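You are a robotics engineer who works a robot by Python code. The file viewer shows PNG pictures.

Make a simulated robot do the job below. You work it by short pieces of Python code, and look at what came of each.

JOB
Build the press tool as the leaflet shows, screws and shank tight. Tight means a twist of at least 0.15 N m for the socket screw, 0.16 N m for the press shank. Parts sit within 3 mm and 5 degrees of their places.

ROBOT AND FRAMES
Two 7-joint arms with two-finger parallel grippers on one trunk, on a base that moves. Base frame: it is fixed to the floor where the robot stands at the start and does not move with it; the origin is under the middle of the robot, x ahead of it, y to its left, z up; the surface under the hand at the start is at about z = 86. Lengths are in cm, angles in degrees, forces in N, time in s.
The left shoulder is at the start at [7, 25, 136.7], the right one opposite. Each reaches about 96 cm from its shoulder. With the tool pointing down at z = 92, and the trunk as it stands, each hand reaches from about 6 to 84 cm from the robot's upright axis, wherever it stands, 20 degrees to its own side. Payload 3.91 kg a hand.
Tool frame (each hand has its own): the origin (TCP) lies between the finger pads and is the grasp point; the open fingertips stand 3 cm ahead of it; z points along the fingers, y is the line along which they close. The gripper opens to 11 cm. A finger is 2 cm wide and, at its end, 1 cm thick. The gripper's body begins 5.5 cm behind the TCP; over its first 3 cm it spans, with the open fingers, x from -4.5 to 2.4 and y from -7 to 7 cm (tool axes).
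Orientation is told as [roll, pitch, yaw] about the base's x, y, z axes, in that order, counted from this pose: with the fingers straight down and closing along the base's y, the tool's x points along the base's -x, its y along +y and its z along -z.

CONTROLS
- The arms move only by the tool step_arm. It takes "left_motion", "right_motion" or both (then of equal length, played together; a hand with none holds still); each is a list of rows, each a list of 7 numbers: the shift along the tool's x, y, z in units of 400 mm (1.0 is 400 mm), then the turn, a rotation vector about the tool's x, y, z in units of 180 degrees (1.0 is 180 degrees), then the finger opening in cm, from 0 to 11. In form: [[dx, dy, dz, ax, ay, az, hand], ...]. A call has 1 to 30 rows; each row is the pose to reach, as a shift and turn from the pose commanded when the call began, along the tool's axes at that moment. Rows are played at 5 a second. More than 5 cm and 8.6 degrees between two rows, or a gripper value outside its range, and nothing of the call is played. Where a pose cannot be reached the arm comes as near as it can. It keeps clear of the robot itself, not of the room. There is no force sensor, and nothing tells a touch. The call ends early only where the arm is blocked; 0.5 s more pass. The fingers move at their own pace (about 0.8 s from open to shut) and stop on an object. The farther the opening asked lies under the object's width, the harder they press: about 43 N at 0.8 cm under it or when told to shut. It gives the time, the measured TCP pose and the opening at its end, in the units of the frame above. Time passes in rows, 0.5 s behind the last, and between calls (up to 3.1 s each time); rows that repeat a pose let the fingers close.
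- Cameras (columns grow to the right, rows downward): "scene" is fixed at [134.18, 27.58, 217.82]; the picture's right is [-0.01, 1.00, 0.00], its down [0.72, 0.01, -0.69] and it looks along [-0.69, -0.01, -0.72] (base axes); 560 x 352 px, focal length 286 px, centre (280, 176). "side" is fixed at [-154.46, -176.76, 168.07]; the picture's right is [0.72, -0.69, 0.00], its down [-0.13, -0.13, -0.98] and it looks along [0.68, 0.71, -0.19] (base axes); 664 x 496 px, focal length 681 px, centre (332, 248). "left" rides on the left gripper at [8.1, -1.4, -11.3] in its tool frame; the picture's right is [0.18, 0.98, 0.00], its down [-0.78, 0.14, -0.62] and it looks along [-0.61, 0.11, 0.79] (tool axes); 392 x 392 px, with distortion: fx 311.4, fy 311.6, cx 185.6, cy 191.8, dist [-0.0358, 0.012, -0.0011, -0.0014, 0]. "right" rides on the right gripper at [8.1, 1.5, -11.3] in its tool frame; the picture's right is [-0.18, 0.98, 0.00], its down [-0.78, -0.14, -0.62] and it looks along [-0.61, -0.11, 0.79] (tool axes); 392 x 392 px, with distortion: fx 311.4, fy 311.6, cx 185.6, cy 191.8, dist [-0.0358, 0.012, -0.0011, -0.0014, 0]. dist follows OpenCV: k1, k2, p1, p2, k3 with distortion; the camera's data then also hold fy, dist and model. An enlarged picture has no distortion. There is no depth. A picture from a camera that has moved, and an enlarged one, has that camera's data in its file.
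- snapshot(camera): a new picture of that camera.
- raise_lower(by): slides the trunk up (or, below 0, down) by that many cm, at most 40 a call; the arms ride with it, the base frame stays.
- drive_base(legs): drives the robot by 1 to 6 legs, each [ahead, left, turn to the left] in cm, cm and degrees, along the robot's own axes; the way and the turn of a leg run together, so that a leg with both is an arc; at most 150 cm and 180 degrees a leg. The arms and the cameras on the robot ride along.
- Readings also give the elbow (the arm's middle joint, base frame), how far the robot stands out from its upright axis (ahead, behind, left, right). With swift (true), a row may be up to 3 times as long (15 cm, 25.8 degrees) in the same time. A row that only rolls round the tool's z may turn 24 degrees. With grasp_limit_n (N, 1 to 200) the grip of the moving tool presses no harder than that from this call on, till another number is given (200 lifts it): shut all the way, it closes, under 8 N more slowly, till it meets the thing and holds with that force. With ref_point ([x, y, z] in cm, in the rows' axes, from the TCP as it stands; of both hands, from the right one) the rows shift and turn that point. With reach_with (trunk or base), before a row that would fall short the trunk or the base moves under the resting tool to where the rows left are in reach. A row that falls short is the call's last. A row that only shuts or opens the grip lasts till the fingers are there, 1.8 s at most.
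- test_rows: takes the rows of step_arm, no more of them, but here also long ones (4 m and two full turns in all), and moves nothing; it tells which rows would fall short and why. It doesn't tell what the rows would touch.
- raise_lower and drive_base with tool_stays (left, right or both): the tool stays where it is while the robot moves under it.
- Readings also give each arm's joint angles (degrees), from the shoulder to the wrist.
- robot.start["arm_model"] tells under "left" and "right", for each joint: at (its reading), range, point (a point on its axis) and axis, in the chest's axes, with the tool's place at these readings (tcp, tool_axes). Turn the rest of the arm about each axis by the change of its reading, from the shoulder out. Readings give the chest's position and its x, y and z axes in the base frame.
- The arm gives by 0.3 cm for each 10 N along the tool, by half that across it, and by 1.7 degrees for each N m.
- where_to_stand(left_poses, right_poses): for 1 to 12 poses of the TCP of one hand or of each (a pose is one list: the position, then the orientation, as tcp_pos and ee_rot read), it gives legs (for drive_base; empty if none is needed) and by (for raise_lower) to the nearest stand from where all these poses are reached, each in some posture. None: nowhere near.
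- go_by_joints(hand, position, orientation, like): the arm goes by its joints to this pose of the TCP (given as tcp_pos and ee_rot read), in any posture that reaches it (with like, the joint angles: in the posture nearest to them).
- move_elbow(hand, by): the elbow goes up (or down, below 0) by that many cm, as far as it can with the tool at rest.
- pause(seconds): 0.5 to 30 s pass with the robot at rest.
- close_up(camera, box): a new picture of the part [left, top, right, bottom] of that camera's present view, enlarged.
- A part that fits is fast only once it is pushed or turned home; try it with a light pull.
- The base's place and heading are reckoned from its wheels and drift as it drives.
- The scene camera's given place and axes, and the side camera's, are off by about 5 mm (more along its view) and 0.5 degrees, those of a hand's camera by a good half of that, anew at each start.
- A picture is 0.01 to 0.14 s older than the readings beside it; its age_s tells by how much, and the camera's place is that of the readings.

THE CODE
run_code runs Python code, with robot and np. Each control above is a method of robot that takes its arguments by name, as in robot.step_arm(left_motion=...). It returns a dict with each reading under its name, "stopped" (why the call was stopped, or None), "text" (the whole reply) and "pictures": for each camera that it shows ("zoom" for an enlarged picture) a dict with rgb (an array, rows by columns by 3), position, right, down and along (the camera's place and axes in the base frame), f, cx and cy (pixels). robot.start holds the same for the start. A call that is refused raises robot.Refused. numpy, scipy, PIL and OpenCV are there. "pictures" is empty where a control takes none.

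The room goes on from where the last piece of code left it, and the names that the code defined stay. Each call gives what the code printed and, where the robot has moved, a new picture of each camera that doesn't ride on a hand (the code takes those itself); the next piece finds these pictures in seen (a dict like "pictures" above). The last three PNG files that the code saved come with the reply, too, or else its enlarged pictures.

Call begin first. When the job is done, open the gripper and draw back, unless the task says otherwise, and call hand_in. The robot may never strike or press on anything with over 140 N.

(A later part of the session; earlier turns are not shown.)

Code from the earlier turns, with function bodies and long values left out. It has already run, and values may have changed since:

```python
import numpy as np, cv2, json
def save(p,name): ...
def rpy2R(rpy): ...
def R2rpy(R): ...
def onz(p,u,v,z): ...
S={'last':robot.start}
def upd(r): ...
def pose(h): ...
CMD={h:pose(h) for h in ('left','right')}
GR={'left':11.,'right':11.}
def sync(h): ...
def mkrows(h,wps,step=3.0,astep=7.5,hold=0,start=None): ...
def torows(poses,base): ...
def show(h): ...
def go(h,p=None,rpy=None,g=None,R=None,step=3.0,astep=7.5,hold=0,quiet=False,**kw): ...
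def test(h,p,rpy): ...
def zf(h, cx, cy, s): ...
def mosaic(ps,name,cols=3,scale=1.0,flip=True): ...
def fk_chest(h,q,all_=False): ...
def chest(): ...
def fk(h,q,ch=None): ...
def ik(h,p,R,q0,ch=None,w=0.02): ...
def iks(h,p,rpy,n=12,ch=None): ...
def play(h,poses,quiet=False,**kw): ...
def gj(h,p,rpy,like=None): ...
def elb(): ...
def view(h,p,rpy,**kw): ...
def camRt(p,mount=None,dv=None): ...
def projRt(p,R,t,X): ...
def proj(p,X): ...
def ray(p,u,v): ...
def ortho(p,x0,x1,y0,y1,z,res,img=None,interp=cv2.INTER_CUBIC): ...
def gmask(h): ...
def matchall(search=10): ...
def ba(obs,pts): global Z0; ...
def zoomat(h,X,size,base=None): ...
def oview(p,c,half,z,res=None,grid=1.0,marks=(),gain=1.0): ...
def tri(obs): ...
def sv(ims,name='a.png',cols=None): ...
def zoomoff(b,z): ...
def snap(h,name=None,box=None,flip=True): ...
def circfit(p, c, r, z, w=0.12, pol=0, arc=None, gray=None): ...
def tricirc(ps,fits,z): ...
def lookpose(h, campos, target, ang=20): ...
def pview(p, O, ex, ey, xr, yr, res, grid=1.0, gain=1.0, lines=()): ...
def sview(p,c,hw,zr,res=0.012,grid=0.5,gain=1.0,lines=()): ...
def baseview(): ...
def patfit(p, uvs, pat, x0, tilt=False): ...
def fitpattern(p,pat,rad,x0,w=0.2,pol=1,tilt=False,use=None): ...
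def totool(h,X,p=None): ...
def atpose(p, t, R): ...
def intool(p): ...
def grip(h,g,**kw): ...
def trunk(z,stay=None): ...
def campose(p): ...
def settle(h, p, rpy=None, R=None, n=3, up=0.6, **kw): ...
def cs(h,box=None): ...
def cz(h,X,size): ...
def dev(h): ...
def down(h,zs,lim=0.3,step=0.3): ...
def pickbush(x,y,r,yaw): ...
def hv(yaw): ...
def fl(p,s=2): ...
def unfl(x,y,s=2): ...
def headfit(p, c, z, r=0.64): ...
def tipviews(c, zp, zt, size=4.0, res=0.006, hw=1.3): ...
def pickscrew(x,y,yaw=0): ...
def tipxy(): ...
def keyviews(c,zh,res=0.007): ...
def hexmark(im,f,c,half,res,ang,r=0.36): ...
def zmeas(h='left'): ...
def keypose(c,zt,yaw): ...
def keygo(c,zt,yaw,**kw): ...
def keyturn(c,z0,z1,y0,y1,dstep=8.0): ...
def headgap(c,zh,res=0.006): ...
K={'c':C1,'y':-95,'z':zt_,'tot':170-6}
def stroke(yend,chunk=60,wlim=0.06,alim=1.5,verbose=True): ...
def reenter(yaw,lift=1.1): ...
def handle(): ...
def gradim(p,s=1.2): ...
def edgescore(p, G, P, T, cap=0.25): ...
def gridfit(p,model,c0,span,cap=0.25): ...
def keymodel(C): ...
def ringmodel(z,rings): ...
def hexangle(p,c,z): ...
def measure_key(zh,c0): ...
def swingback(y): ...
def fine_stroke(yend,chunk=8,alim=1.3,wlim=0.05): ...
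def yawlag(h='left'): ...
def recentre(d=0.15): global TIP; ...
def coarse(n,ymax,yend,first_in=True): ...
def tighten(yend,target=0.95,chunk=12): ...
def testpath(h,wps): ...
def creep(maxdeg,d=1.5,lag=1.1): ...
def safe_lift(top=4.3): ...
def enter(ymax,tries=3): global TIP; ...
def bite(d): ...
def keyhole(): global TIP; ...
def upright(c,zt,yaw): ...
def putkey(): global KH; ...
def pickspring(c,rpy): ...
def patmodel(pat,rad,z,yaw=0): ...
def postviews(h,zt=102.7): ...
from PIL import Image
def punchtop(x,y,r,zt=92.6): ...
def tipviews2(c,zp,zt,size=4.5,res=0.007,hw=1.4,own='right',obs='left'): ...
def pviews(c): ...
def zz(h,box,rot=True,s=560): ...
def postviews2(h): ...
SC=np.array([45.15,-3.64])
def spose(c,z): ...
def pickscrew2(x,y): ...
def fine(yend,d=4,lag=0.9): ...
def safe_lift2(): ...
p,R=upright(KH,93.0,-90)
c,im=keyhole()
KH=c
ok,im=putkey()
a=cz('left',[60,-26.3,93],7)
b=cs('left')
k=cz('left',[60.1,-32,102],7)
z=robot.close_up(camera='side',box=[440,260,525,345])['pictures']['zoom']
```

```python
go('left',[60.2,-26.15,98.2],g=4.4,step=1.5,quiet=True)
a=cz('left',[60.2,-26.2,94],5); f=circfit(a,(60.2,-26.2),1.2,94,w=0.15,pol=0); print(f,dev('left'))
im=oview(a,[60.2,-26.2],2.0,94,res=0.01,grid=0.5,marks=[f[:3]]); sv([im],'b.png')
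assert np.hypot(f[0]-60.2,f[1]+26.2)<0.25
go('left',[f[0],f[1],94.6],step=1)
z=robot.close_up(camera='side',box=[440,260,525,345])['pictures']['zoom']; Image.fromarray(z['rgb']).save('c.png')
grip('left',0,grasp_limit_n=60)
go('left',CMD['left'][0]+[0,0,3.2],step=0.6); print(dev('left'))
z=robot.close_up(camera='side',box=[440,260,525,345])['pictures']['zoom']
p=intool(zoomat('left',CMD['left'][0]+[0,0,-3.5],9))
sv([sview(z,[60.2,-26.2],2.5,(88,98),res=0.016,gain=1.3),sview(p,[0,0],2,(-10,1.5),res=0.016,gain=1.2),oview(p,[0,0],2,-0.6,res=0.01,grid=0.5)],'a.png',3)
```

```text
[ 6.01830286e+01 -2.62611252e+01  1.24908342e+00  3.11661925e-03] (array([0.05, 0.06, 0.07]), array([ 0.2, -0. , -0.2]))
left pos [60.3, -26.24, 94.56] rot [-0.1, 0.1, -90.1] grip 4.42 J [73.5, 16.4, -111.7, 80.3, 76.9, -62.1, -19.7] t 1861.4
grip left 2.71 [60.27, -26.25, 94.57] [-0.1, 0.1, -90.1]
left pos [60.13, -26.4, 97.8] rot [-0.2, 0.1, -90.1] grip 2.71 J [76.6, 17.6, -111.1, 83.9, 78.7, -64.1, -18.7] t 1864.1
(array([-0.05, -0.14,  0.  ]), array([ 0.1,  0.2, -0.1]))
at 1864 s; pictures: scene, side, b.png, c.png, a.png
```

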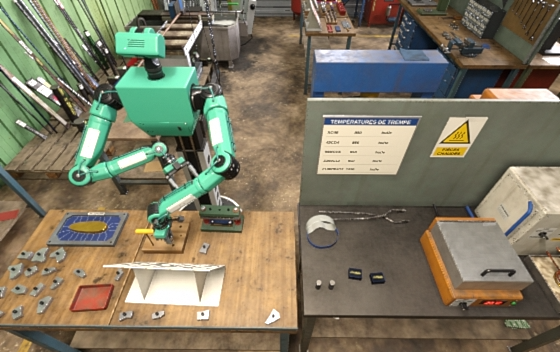

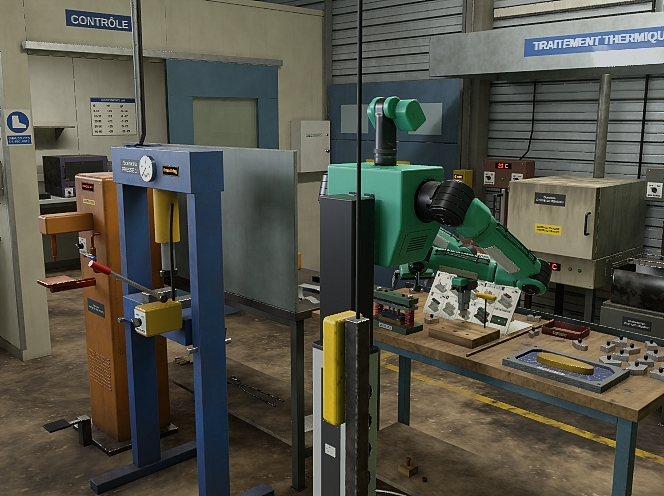

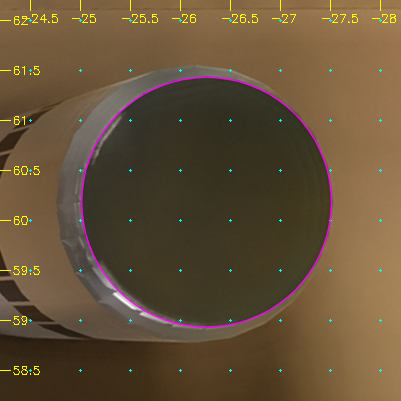

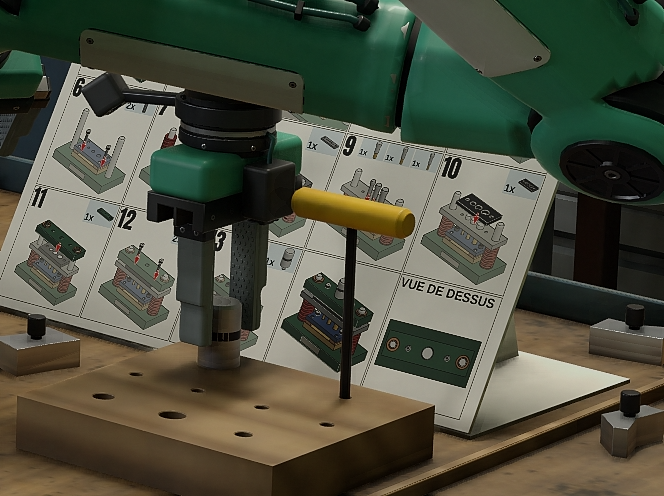

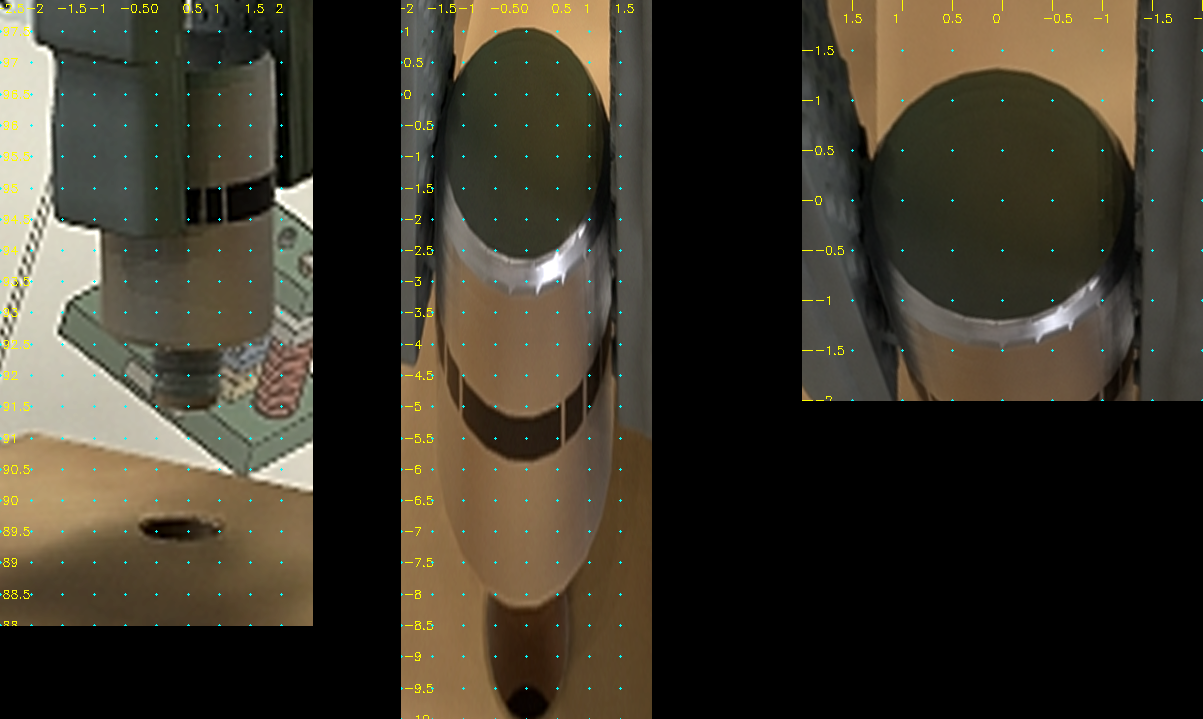

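```python
go('left',[60.2,-25.5,111],step=2,quiet=True)
go('left',[52,-12,112],[0,0,-20],quiet=True); print(elb())
go('left',[*SC,112],[0,0,95]); print(elb())
settle('left',[*SC,109.5],[0,0,95])
a=cz('left',[*SC,99.56],5); f=circfit(a,SC,0.62,99.56,w=0.2,pol=1); print(f,dev('left'))
im=oview(a,SC,1.6,99.56,res=0.008,grid=0.5,marks=[f[:3]],gain=1.5)
go('left',[f[0],f[1]-0.04,106.4],step=1)
o=zoomat('right',[*SC,100.5],5); oo=camRt(o)[1]; d=np.array([SC[0]-oo[0],SC[1]-oo[1]]); d/=np.linalg.norm(d); print('right dir',np.round([d[1],-d[0]],2))
a=cz('left',[*SC,100.5],6); oo=camRt(a)[1]; d=np.array([SC[0]-oo[0],SC[1]-oo[1]]); d/=np.linalg.norm(d); print('right dir',np.round([d[1],-d[0]],2))
sv([im,sview(o,SC,1.8,(98.5,102.5),res=0.008,gain=1.5),sview(a,SC,1.8,(96.5,102.5),res=0.008,gain=1.5)],'a.png',3)
```

```text
(array([ 39.4 ,  21.54, 141.58]), 18.6)
left pos [45.21, -3.52, 112.13] rot [0.2, 0.2, 94.7] grip 2.71 J [83.3, 63.0, -103.6, 128.9, 75.2, -76.8, 162.7] t 1872.7
(array([ 29.91,  29.02, 140.31]), 10.0)
settle [0.22 0.11 0.09] [-0.13  0.29 -0.44] left pos [45.06, -3.66, 109.52] rot [-0.1, 0.2, 95.1] grip 2.71 J [80.2, 62.3, -104.7, 127.9, 71.3, -74.5, 164.0] t 1875.0
[ 4.52918983e+01 -3.70143907e+00  6.18160522e-01  4.62823066e-03] (array([-0.09, -0.02,  0.02]), array([-0.2, -0.1,  0.1]))
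left pos [45.2, -3.93, 106.39] rot [-0.1, 0.2, 95.1] grip 2.71 J [78.5, 60.4, -108.0, 125.3, 68.0, -70.8, 164.8] t 1876.2
right dir [ 0.8 -0.6]
right dir [0.97 0.24]
at 1876 s; pictures: scene, side, a.png
```

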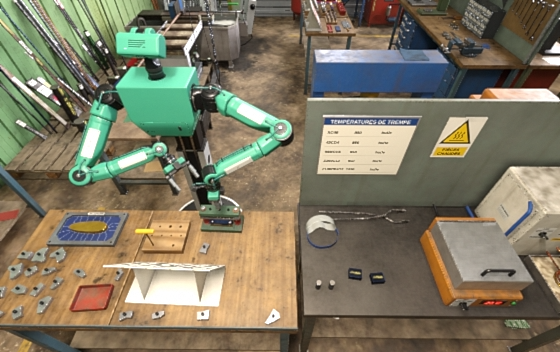

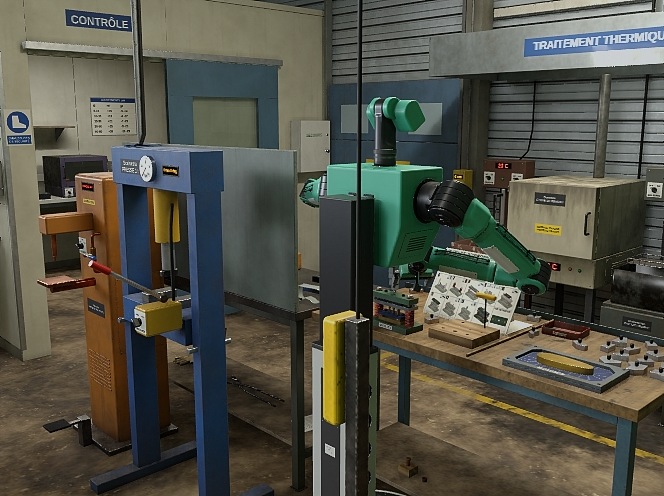

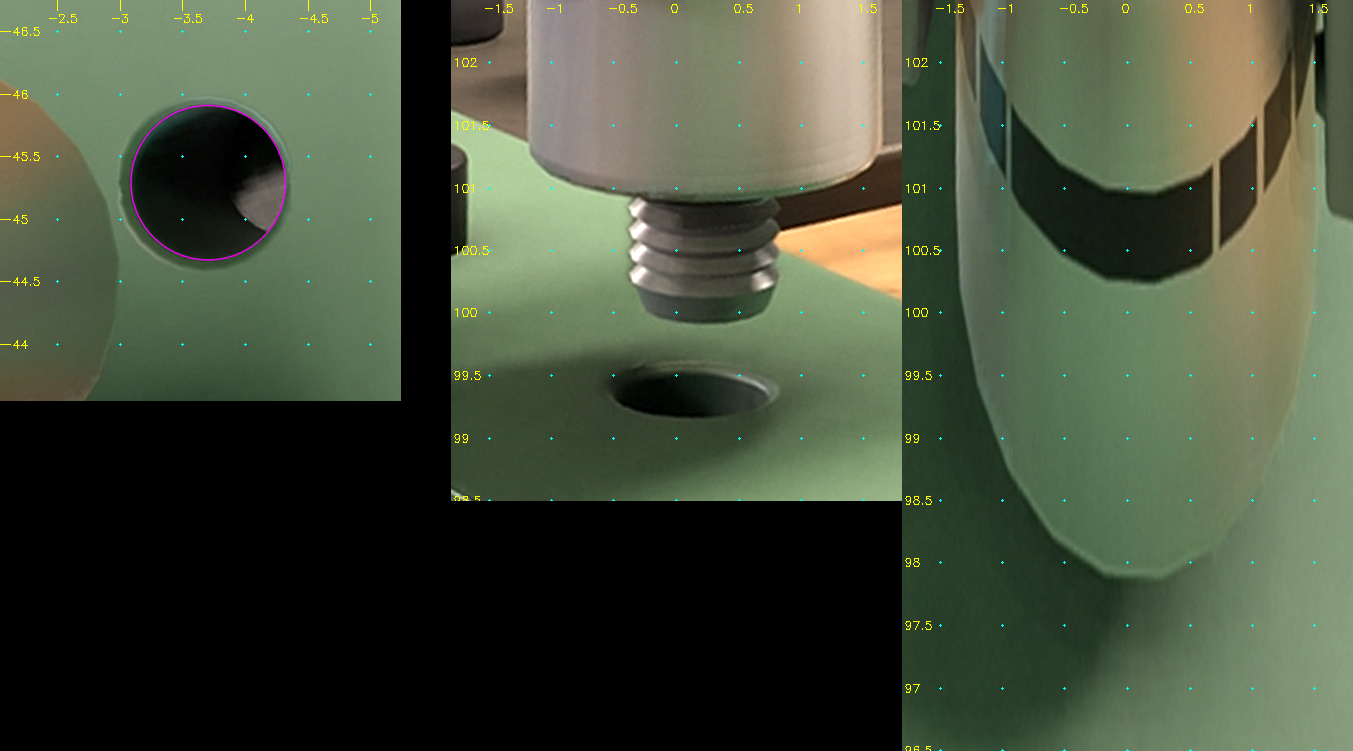

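```python
go('left',CMD['left'][0]+[0.0,0.15,0],quiet=True); z0=CMD['left'][0][2]
E=[]
for dz in (0.4,0.7,0.9,1.05,1.2,1.35,1.5):
    p=CMD['left'][0].copy(); p[2]=z0-dz; go('left',p,step=0.3,quiet=True); e=zmeas()-p[2]; print(dz,round(e,2),*dev('left'))
    if e>0.17: break
o=zoomat('right',[*SC,100.5],5)
sv([sview(o,SC,1.8,(98.5,102.5),res=0.008,gain=1.5)],'a.png',3); print(CMD['left'][0])
```

```text
0.4 -0.06 [-0.05 -0.09 -0.04] [-0.2 -0.1  0.1]
0.7 -0.01 [-0.07 -0.08  0.07] [-0.2 -0.1  0.1]
0.9 0.02 [-0.03 -0.19  0.  ] [-0.2 -0.1  0.1]
1.05 -0.06 [-0.09 -0.15 -0.09] [-0.2 -0.1  0.1]
1.2 0.01 [-0.05 -0.16  0.05] [-0.1  0.3  0.1]
1.35 0.16 [-0.06 -0.16  0.2 ] [-0.1  0.3  0.1]
1.5 0.3 [-0.06 -0.16  0.34] [-0.1  0.3  0.1]
[ 45.29189834  -3.59143907 104.9       ]
at 1880 s; pictures: scene, side, a.png
```

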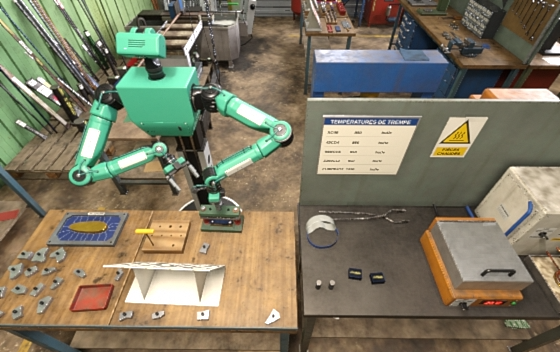

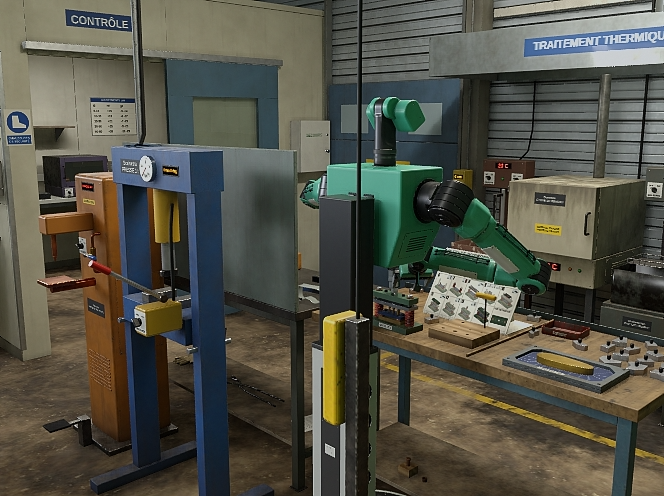

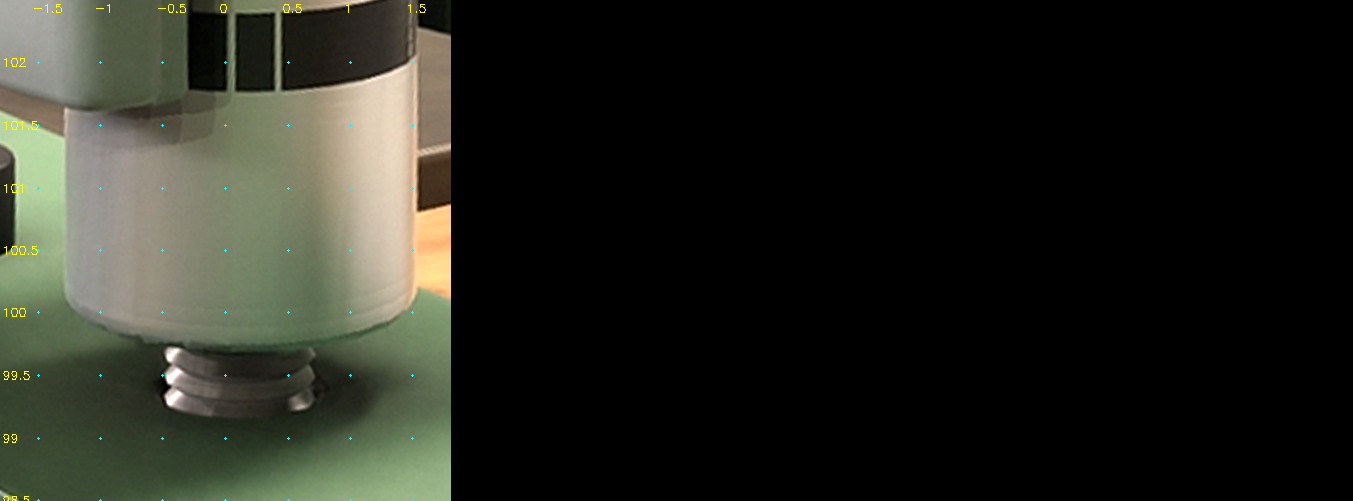

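```python
H=dict(c=np.array([45.28,-3.62]),z=105.08,y=95.,tot=0.,pitch=0.175)
def hturn(y1,dz=None,dstep=8.0):
    y0,z0=H['y'],H['z']; z1=z0-(H['pitch']*(y0-y1)/360 if dz is None else dz); n=max(1,int(np.ceil(abs(y1-y0)/dstep)))
    play('left',[(np.array([*H['c'],z0+(z1-z0)*i/n]),rpy2R([0,0,y0+(y1-y0)*i/n]),GR['left']) for i in range(1,n+1)],quiet=True)
    H['y'],H['z']=y1,z1
    if dz is None: H['tot']+=y0-y1
def hstroke(yend,chunk,lag=0.7,verbose=True):
    out=[]
    while H['y']>yend+1e-6:
        hturn(max(yend,H['y']-chunk)); l=float(yawlag()); out.append((round(H['y']),l,S['last']['left_grip_width'],round(float(zmeas()-H['z']),2)))
        if l>lag: print('RESISTS',out[-12:],round(H['tot'])); return True
    print(out[-7:],round(H['tot']),*dev('left'),elb()[1]); return False
def hgap():
    o=zoomat('right',[*SC,100.8],5); return sview(o,SC,1.9,(98.6,103),res=0.009,gain=1.5)
go('left',[*H['c'],H['z']],quiet=True)
r=hstroke(-220,53); show('left')
ims=[hgap()]
z0=zmeas(); go('left',[*H['c'],H['z']+0.45],quiet=True,step=0.3); print('pull: rose',round(zmeas()-z0,2)); ims.append(hgap())
go('left',[*H['c'],H['z']+0.05],quiet=True,step=0.3)
sv(ims,'a.png',2)
```

```text
[(42, 0.07, 2.71, 0.17), (-11, 0.03, 2.71, 0.08), (-64, 0.36, 2.71, 0.18), (-117, 0.27, 2.71, 0.12), (-170, 0.01, 2.69, 0.09), (-220, 0.09, 2.71, 0.13)] 315 [-0.08 -0.17  0.1 ] [-0.1  0.3  0.1] 12.7
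left pos [45.2, -3.79, 105.03] rot [0.3, -0.2, 140.1] grip 2.71 J [90.3, 56.0, -125.2, 123.5, 69.1, -61.3, -146.9] t 1891.8
pull: rose 0.01
at 1893 s; pictures: scene, side, a.png
```

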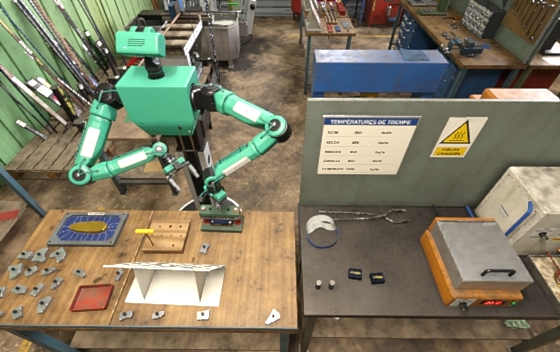

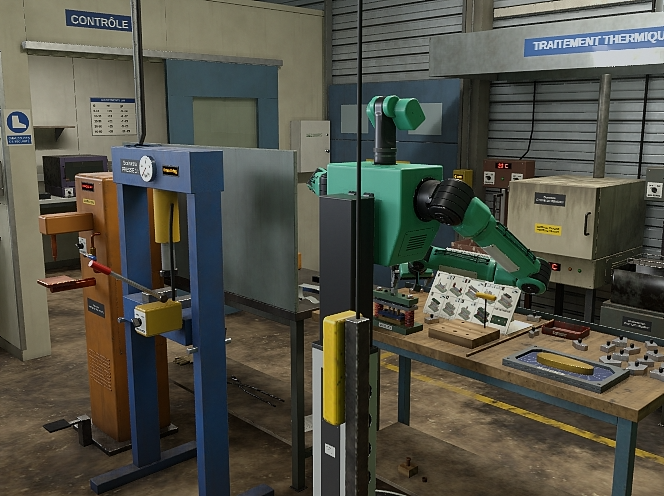

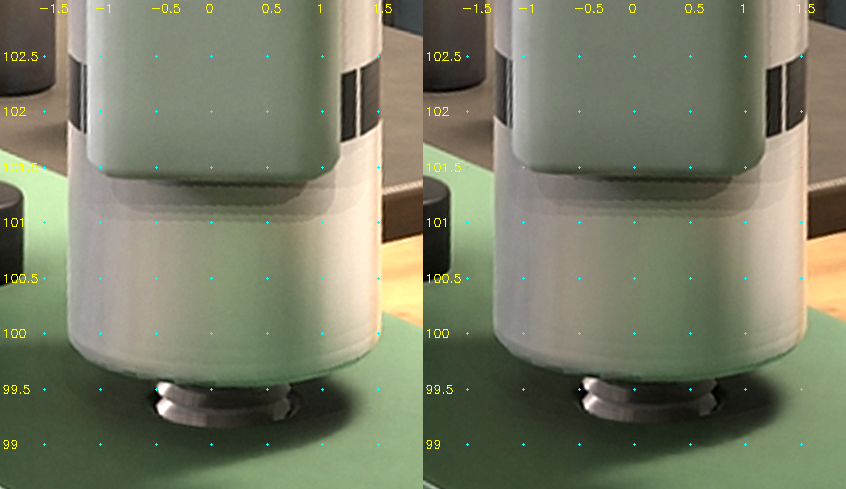

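```python
def regrip(y=95):
    grip('left',4.4); hturn(y,dz=0); grip('left',0,grasp_limit_n=60); assert 2.6<S['last']['left_grip_width']<2.85
H['z']+=0.07
for i in range(2):
    regrip(); r=hstroke(-220,53)
    if r: break
sv([hgap()],'a.png',2); print(H)
```

```text
grip left 4.41 [45.3, -3.82, 104.91] [-0.5, -0.1, 140.1]
grip left 2.72 [45.26, -3.66, 105.05] [0.1, -0.2, 95.4]
[(42, -0.02, 2.72, 0.01), (-11, 0.31, 2.72, -0.01), (-64, 0.34, 2.7, 0.01), (-117, 0.48, 2.73, 0.05), (-170, 0.28, 2.73, -0.04), (-220, 0.13, 2.68, -0.06)] 630 [-0.07 -0.05  0.06] [-0.   0.3  0.1] 12.7
grip left 4.42 [45.19, -3.66, 104.89] [0.1, 0.1, 140.1]
grip left 2.72 [45.23, -3.65, 104.89] [0.1, -0.1, 95.3]
[(42, 0.21, 2.72, 0.01), (-11, -0.11, 2.72, -0.04), (-64, 0.34, 2.72, -0.09), (-117, 0.4, 2.72, -0.11), (-170, 0.18, 2.69, -0.02), (-220, 0.07, 2.69, -0.07)] 945 [-0.14 -0.06 -0.03] [0.  0.4 0.1] 12.8
{'c': array([45.28, -3.62]), 'z': 104.69062499999998, 'y': -220, 'tot': 945.0, 'pitch': 0.175}
at 1935 s; pictures: scene, side, a.png
```

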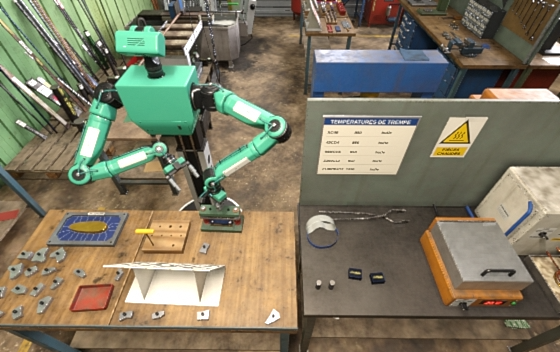

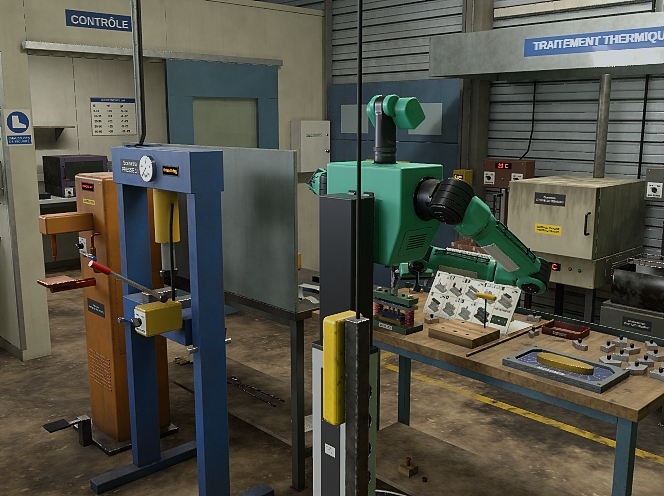

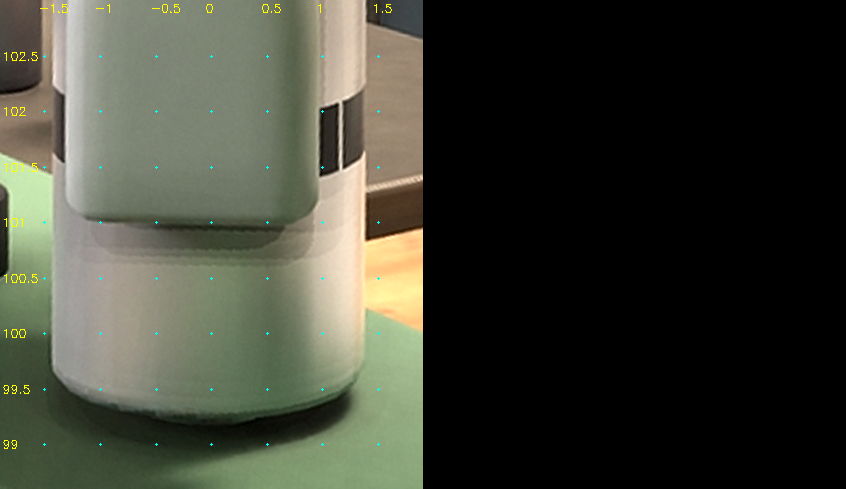

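```python
regrip(); r=hstroke(-220,35,lag=0.8); ims=[hgap()]
if not r:
    regrip(); r=hstroke(-220,6,lag=1.0); ims.append(hgap())
sv(ims,'a.png',2); print(H,r)
```

```text
grip left 4.41 [45.11, -3.69, 104.67] [-0.1, 0.0, 140.1]
grip left 2.71 [45.24, -3.71, 104.53] [0.0, -0.2, 95.3]
[(-10, 0.15, 2.7, -0.14), (-45, 0.04, 2.7, -0.08), (-80, 0.09, 2.7, -0.09), (-115, 0.47, 2.7, -0.08), (-150, 0.08, 2.7, -0.08), (-185, 0.24, 2.7, -0.08), (-220, 0.22, 2.7, -0.1)] 1260 [-0.02 -0.09 -0.13] [0.  0.6 0.2] 13.0
grip left 4.41 [45.25, -3.71, 104.4] [0.0, -0.1, 140.2]
grip left 2.7 [45.27, -3.72, 104.39] [0.1, -0.1, 95.3]
RESISTS [(-19, 0.11, 2.69, -0.14), (-25, 0.34, 2.69, -0.14), (-31, 0.48, 2.69, -0.21), (-37, 0.14, 2.69, -0.11), (-43, 0.29, 2.69, -0.09), (-49, 0.44, 2.69, -0.09), (-55, 0.4, 2.69, -0.14), (-61, 0.48, 2.69, -0.12), (-67, 0.52, 2.69, -0.11), (-73, 0.7, 2.69, -0.15), (-79, 0.71, 2.69, -0.13), (-85, 1.08, 2.74, -0.1)] 1440
{'c': array([45.28, -3.62]), 'z': 104.45000000000012, 'y': -85, 'tot': 1440.0, 'pitch': 0.175} True
at 1985 s; pictures: scene, side, a.png
```

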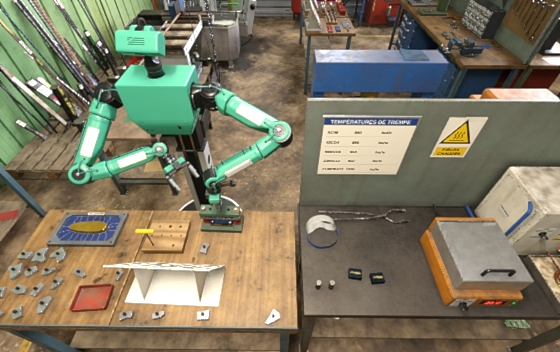

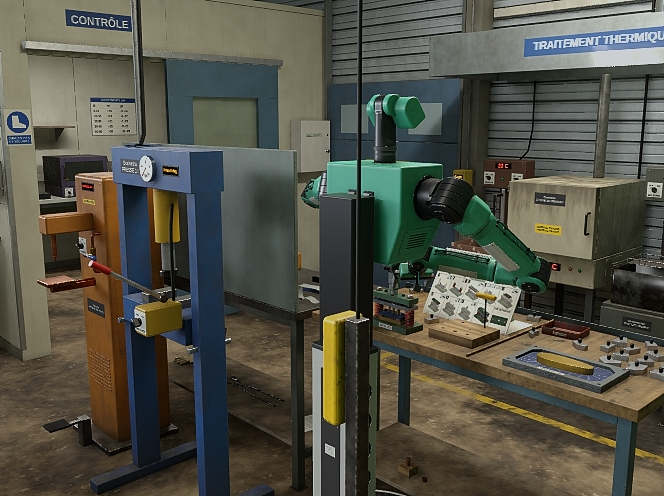

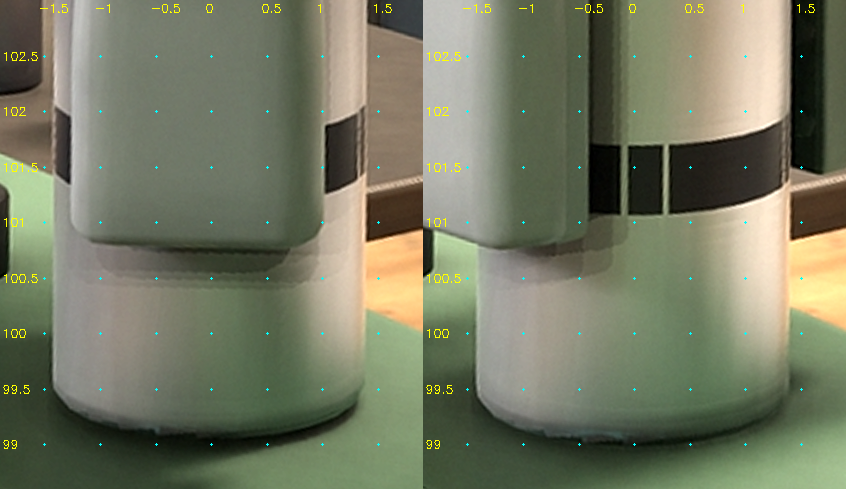

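```python
def band():
    o=zoomat('right',[*SC,101.3],3.6); return sview(o,SC,1.6,(100.6,102.2),res=0.006,gain=1.5)
ims=[band()]
for i in range(4):
    hturn(H['y']-3,dz=0); l=yawlag(); print(H['y'],l,S['last']['left_grip_width'],*dev('left')); ims.append(band())
    if l>1.6: break
sv(ims,'a.png',1)
```

```text
-88 1.0 2.74 [-0.16  0.03 -0.11] [0.1 0.2 1. ]
-91 1.22 2.74 [-0.16  0.05 -0.1 ] [-0.2  0.   1.3]
-94 1.22 2.72 [-0.16  0.04 -0.09] [0.1 0.2 1.2]
-97 1.27 2.67 [-0.16  0.03 -0.07] [0.  0.2 1.3]
at 1987 s; pictures: scene, side, a.png
```

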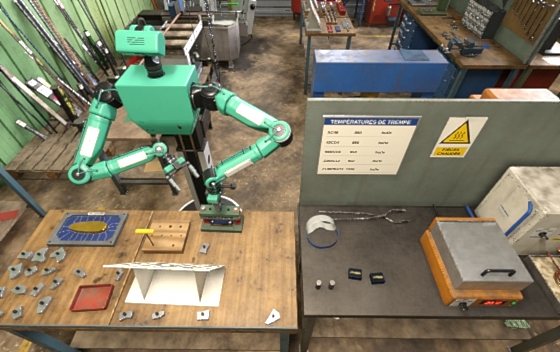

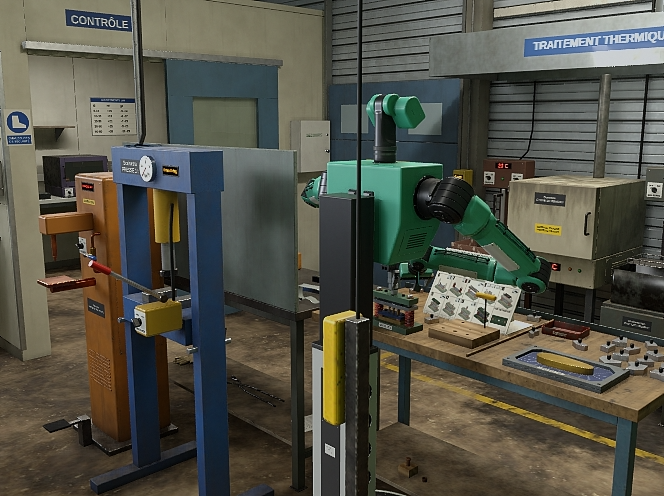

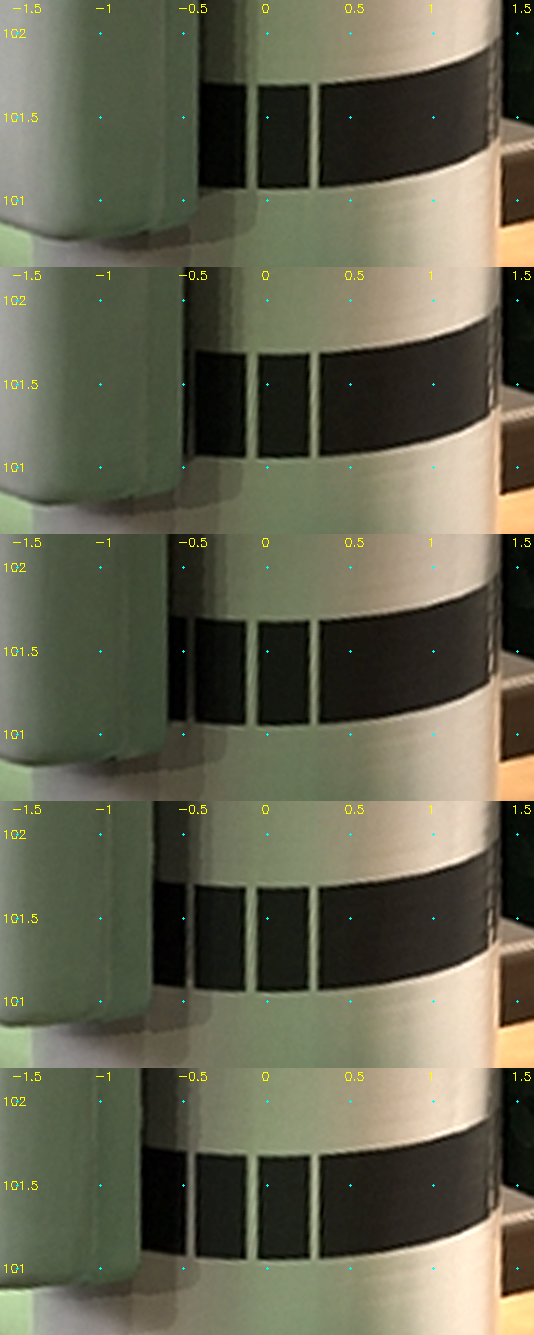

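```python
grip('left',5.0); im=band()
go('left',CMD['left'][0]+[0,0,8],[0,0,-90],step=1.5,quiet=True); print(elb())
go('left',[45.2,0,116],[0,0,-91.5],g=11); print(elb())
a=cz('left',[45.2,-3.7,99.6],24)
sv([oview(a,[45.2,-3.7],(7,13),99.56,res=0.022,gain=1.2)],'a.png',1)
o=zoomat('right',[45.2,-3.7,95],26)
Image.fromarray(np.ascontiguousarray(o['rgb'][::-1,::-1])).resize((900,900),Image.LANCZOS).save('b.png')
z=robot.close_up(camera='side',box=[365,275,435,340])['pictures']['zoom']; Image.fromarray(z['rgb']).save('c.png')
```

```text
grip left 4.99 [45.13, -3.59, 104.35] [0.3, 0.2, -97.0]
(array([ 30.01,  28.61, 141.19]), 10.4)
left pos [45.01, -0.09, 115.96] rot [0.1, -0.1, -91.3] grip 11.01 J [89.2, 69.2, -104.6, 130.3, 79.6, -78.6, -29.0] t 1991.4
(array([ 26.03,  31.13, 142.81]), 9.3)
at 1991 s; pictures: scene, side, a.png, b.png, c.png
```

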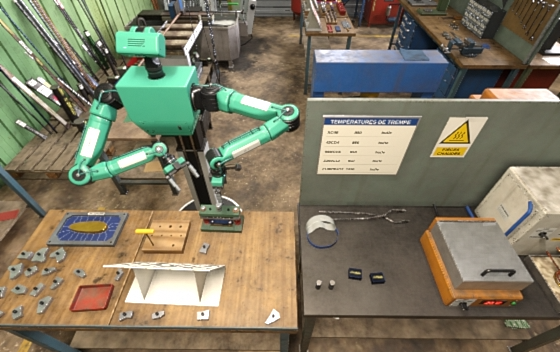

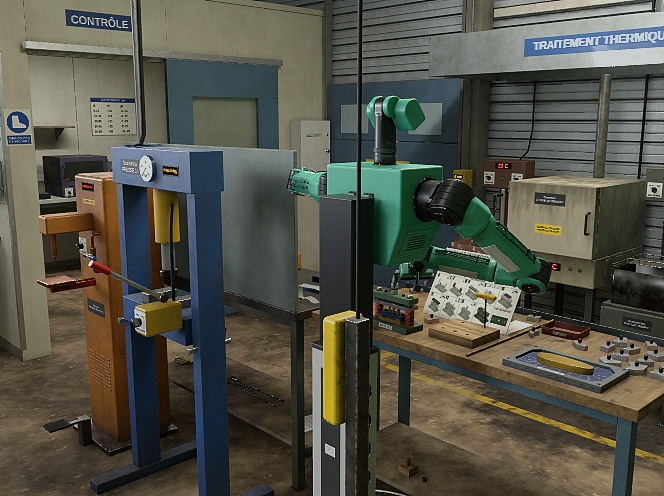

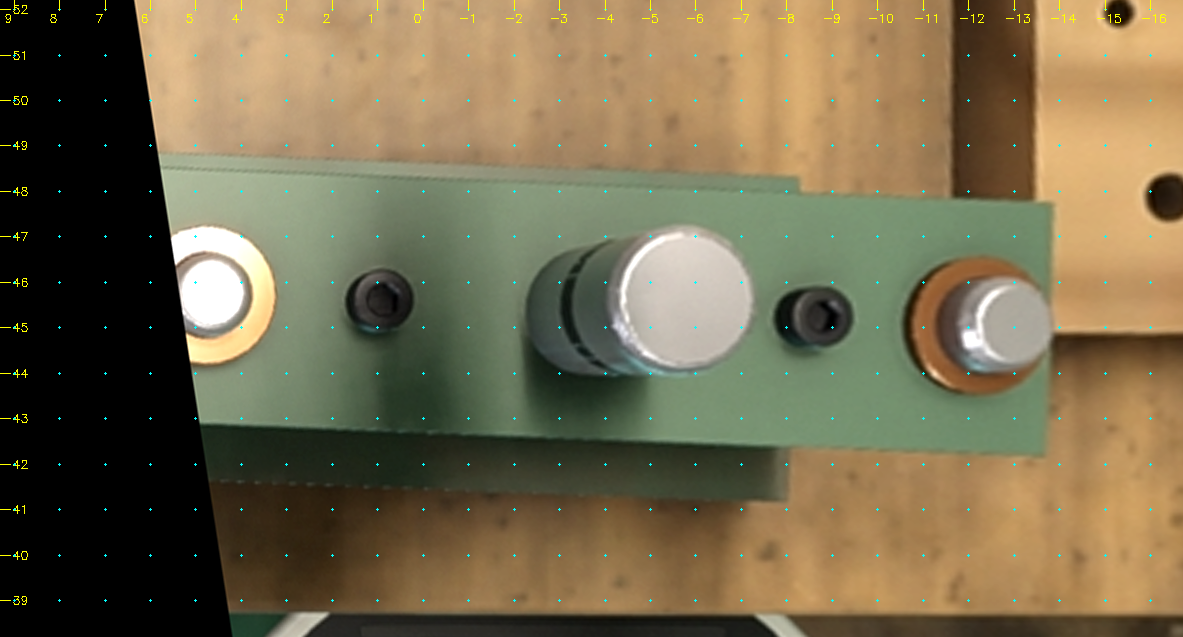

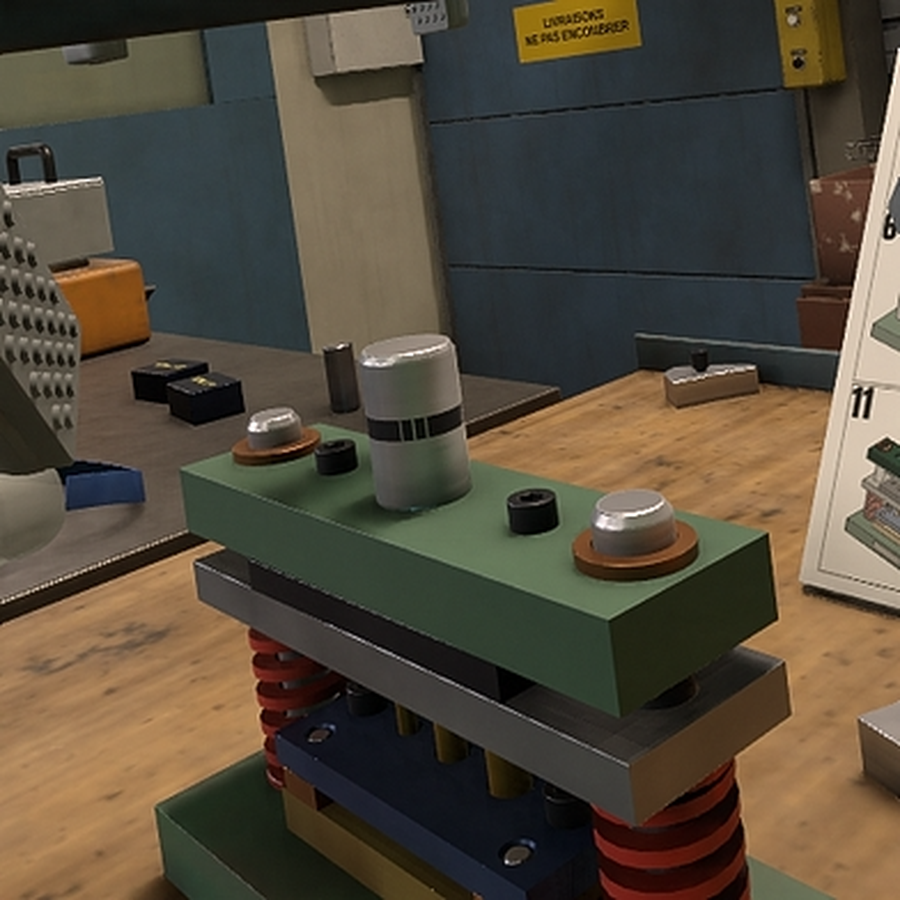

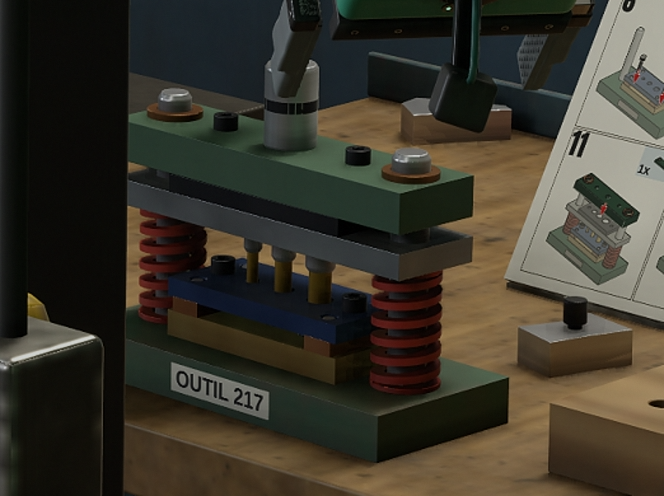

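```python
o=zoomat('right',[*SC,100],6); im1=sview(o,SC,2.6,(98,102.5),res=0.008,gain=1.6)
go('left',[42,0,124],[0,0,-80]); print(elb())
go('right',[33,-35,122],[0,-25,55]); 
robot.pause(seconds=2)
s0=robot.start['pictures']['scene']['rgb']; s1=robot.snapshot(camera='scene')['pictures']['scene']['rgb']
cr=lambda s:np.array(Image.fromarray(s[190:345,0:560]).resize((1400,388),Image.LANCZOS))
Image.fromarray(np.vstack([cr(s0),cr(s1)])).save('b.png')
z=robot.close_up(camera='side',box=[360,265,510,360])['pictures']['zoom']; Image.fromarray(z['rgb']).resize((996,744),Image.LANCZOS).save('c.png')
sv([im1],'a.png',1)
```

```text
left pos [41.77, -0.08, 124.09] rot [0.5, -0.2, -79.7] grip 11.01 J [96.0, 73.9, -97.3, 137.5, 89.5, -87.4, -16.0] t 1992.6
(array([ 22.81,  32.11, 144.56]), 10.7)
STOPPED None
clock: 1993.6
left_tcp_pos: [41.76, -0.09, 124.06]
left_ee_rot: [0.2, -0.2, -79.8]
left_grip_width: 11.01
left_joint angles: [95.8, 73.9, -97.5, 137.5, 89.3, -87.3, -16.1]
left_elbow: [22.98, 31.83, 144.91]
right_tcp_pos: [33.34, -27.9, 115.55]
right_ee_rot: [0.2, -37.6, 53.5]
right_grip_width: 11.0
right_joint angles: [58.8, 24.2, -96.1, 144.1, 24.2, -84.3, 62.4]
right_elbow: [41.51, -70.34, 124.0]
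right hand out of reach, approached as far as the arm can: row 4 (row 4: joint 4 at its end (1 is at the shoulder); short by 1.8 cm and 2.0 degrees)
right joints allow a turn about the tool's z of: [170.0, -210.0]
trunk travel left (down, up): [-87.0, 7.0]
robot x, y, heading: [3.05, -30.74, -0.3]
stands out: [47.8, 29.0, 70.2, 46.9]
chest position: [3.16, -30.59, 143.54]
chest axes: [[1.0, -0.0028, -0.0028], [0.0028, 1.0, -0.001], [0.0029, 0.001, 1.0]]
Traceback (most recent call last):
  File "code214", line 3, in <module>
    go('right',[33,-35,122],[0,-25,55]);
    ~~^^^^^^^^^^^^^^^^^^^^^^^^^^^^^^^^^
  File "code3", line 43, in go
    return play(h,mkrows(h,[(p,R,g)],step,astep,hold),quiet=quiet,**kw)
  File "code10", line 10, in play
    raise RuntimeError('move fell short')
RuntimeError: move fell short
at 1994 s; pictures: scene, side, 3830_zoom.png
```

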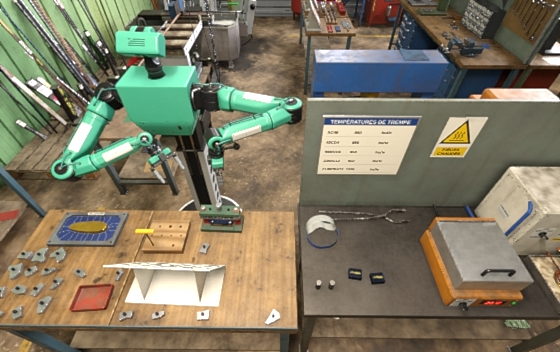

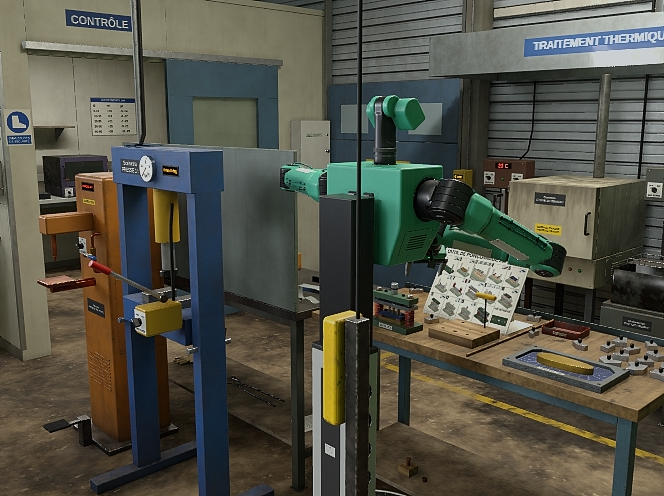

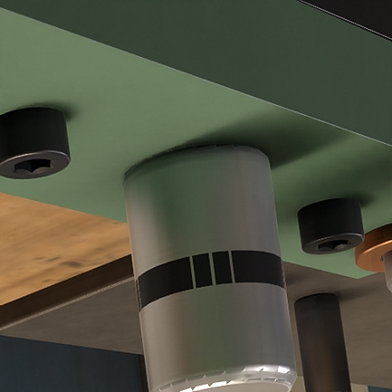

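```python
trunk(149)
robot.pause(seconds=2)
s0=robot.start['pictures']['scene']['rgb']; s1=robot.snapshot(camera='scene')['pictures']['scene']['rgb']
cr=lambda s:np.array(Image.fromarray(s[190:345,0:560]).resize((1400,388),Image.LANCZOS))
Image.fromarray(np.vstack([cr(s0),cr(s1)])).save('b.png')
z=robot.close_up(camera='side',box=[360,265,510,360])['pictures']['zoom']; Image.fromarray(z['rgb']).resize((996,744),Image.LANCZOS).save('c.png')
z=robot.close_up(camera='scene',box=[125,190,265,265])['pictures']['zoom']; Image.fromarray(z['rgb']).resize((1120,704),Image.LANCZOS).save('a.png')
```

```text
trunk None [3.39, -30.58, 148.88] [41.8, 0.04, 129.39] [33.42, -27.93, 121.03]
at 1997 s; pictures: scene, side, b.png, c.png, a.png
```

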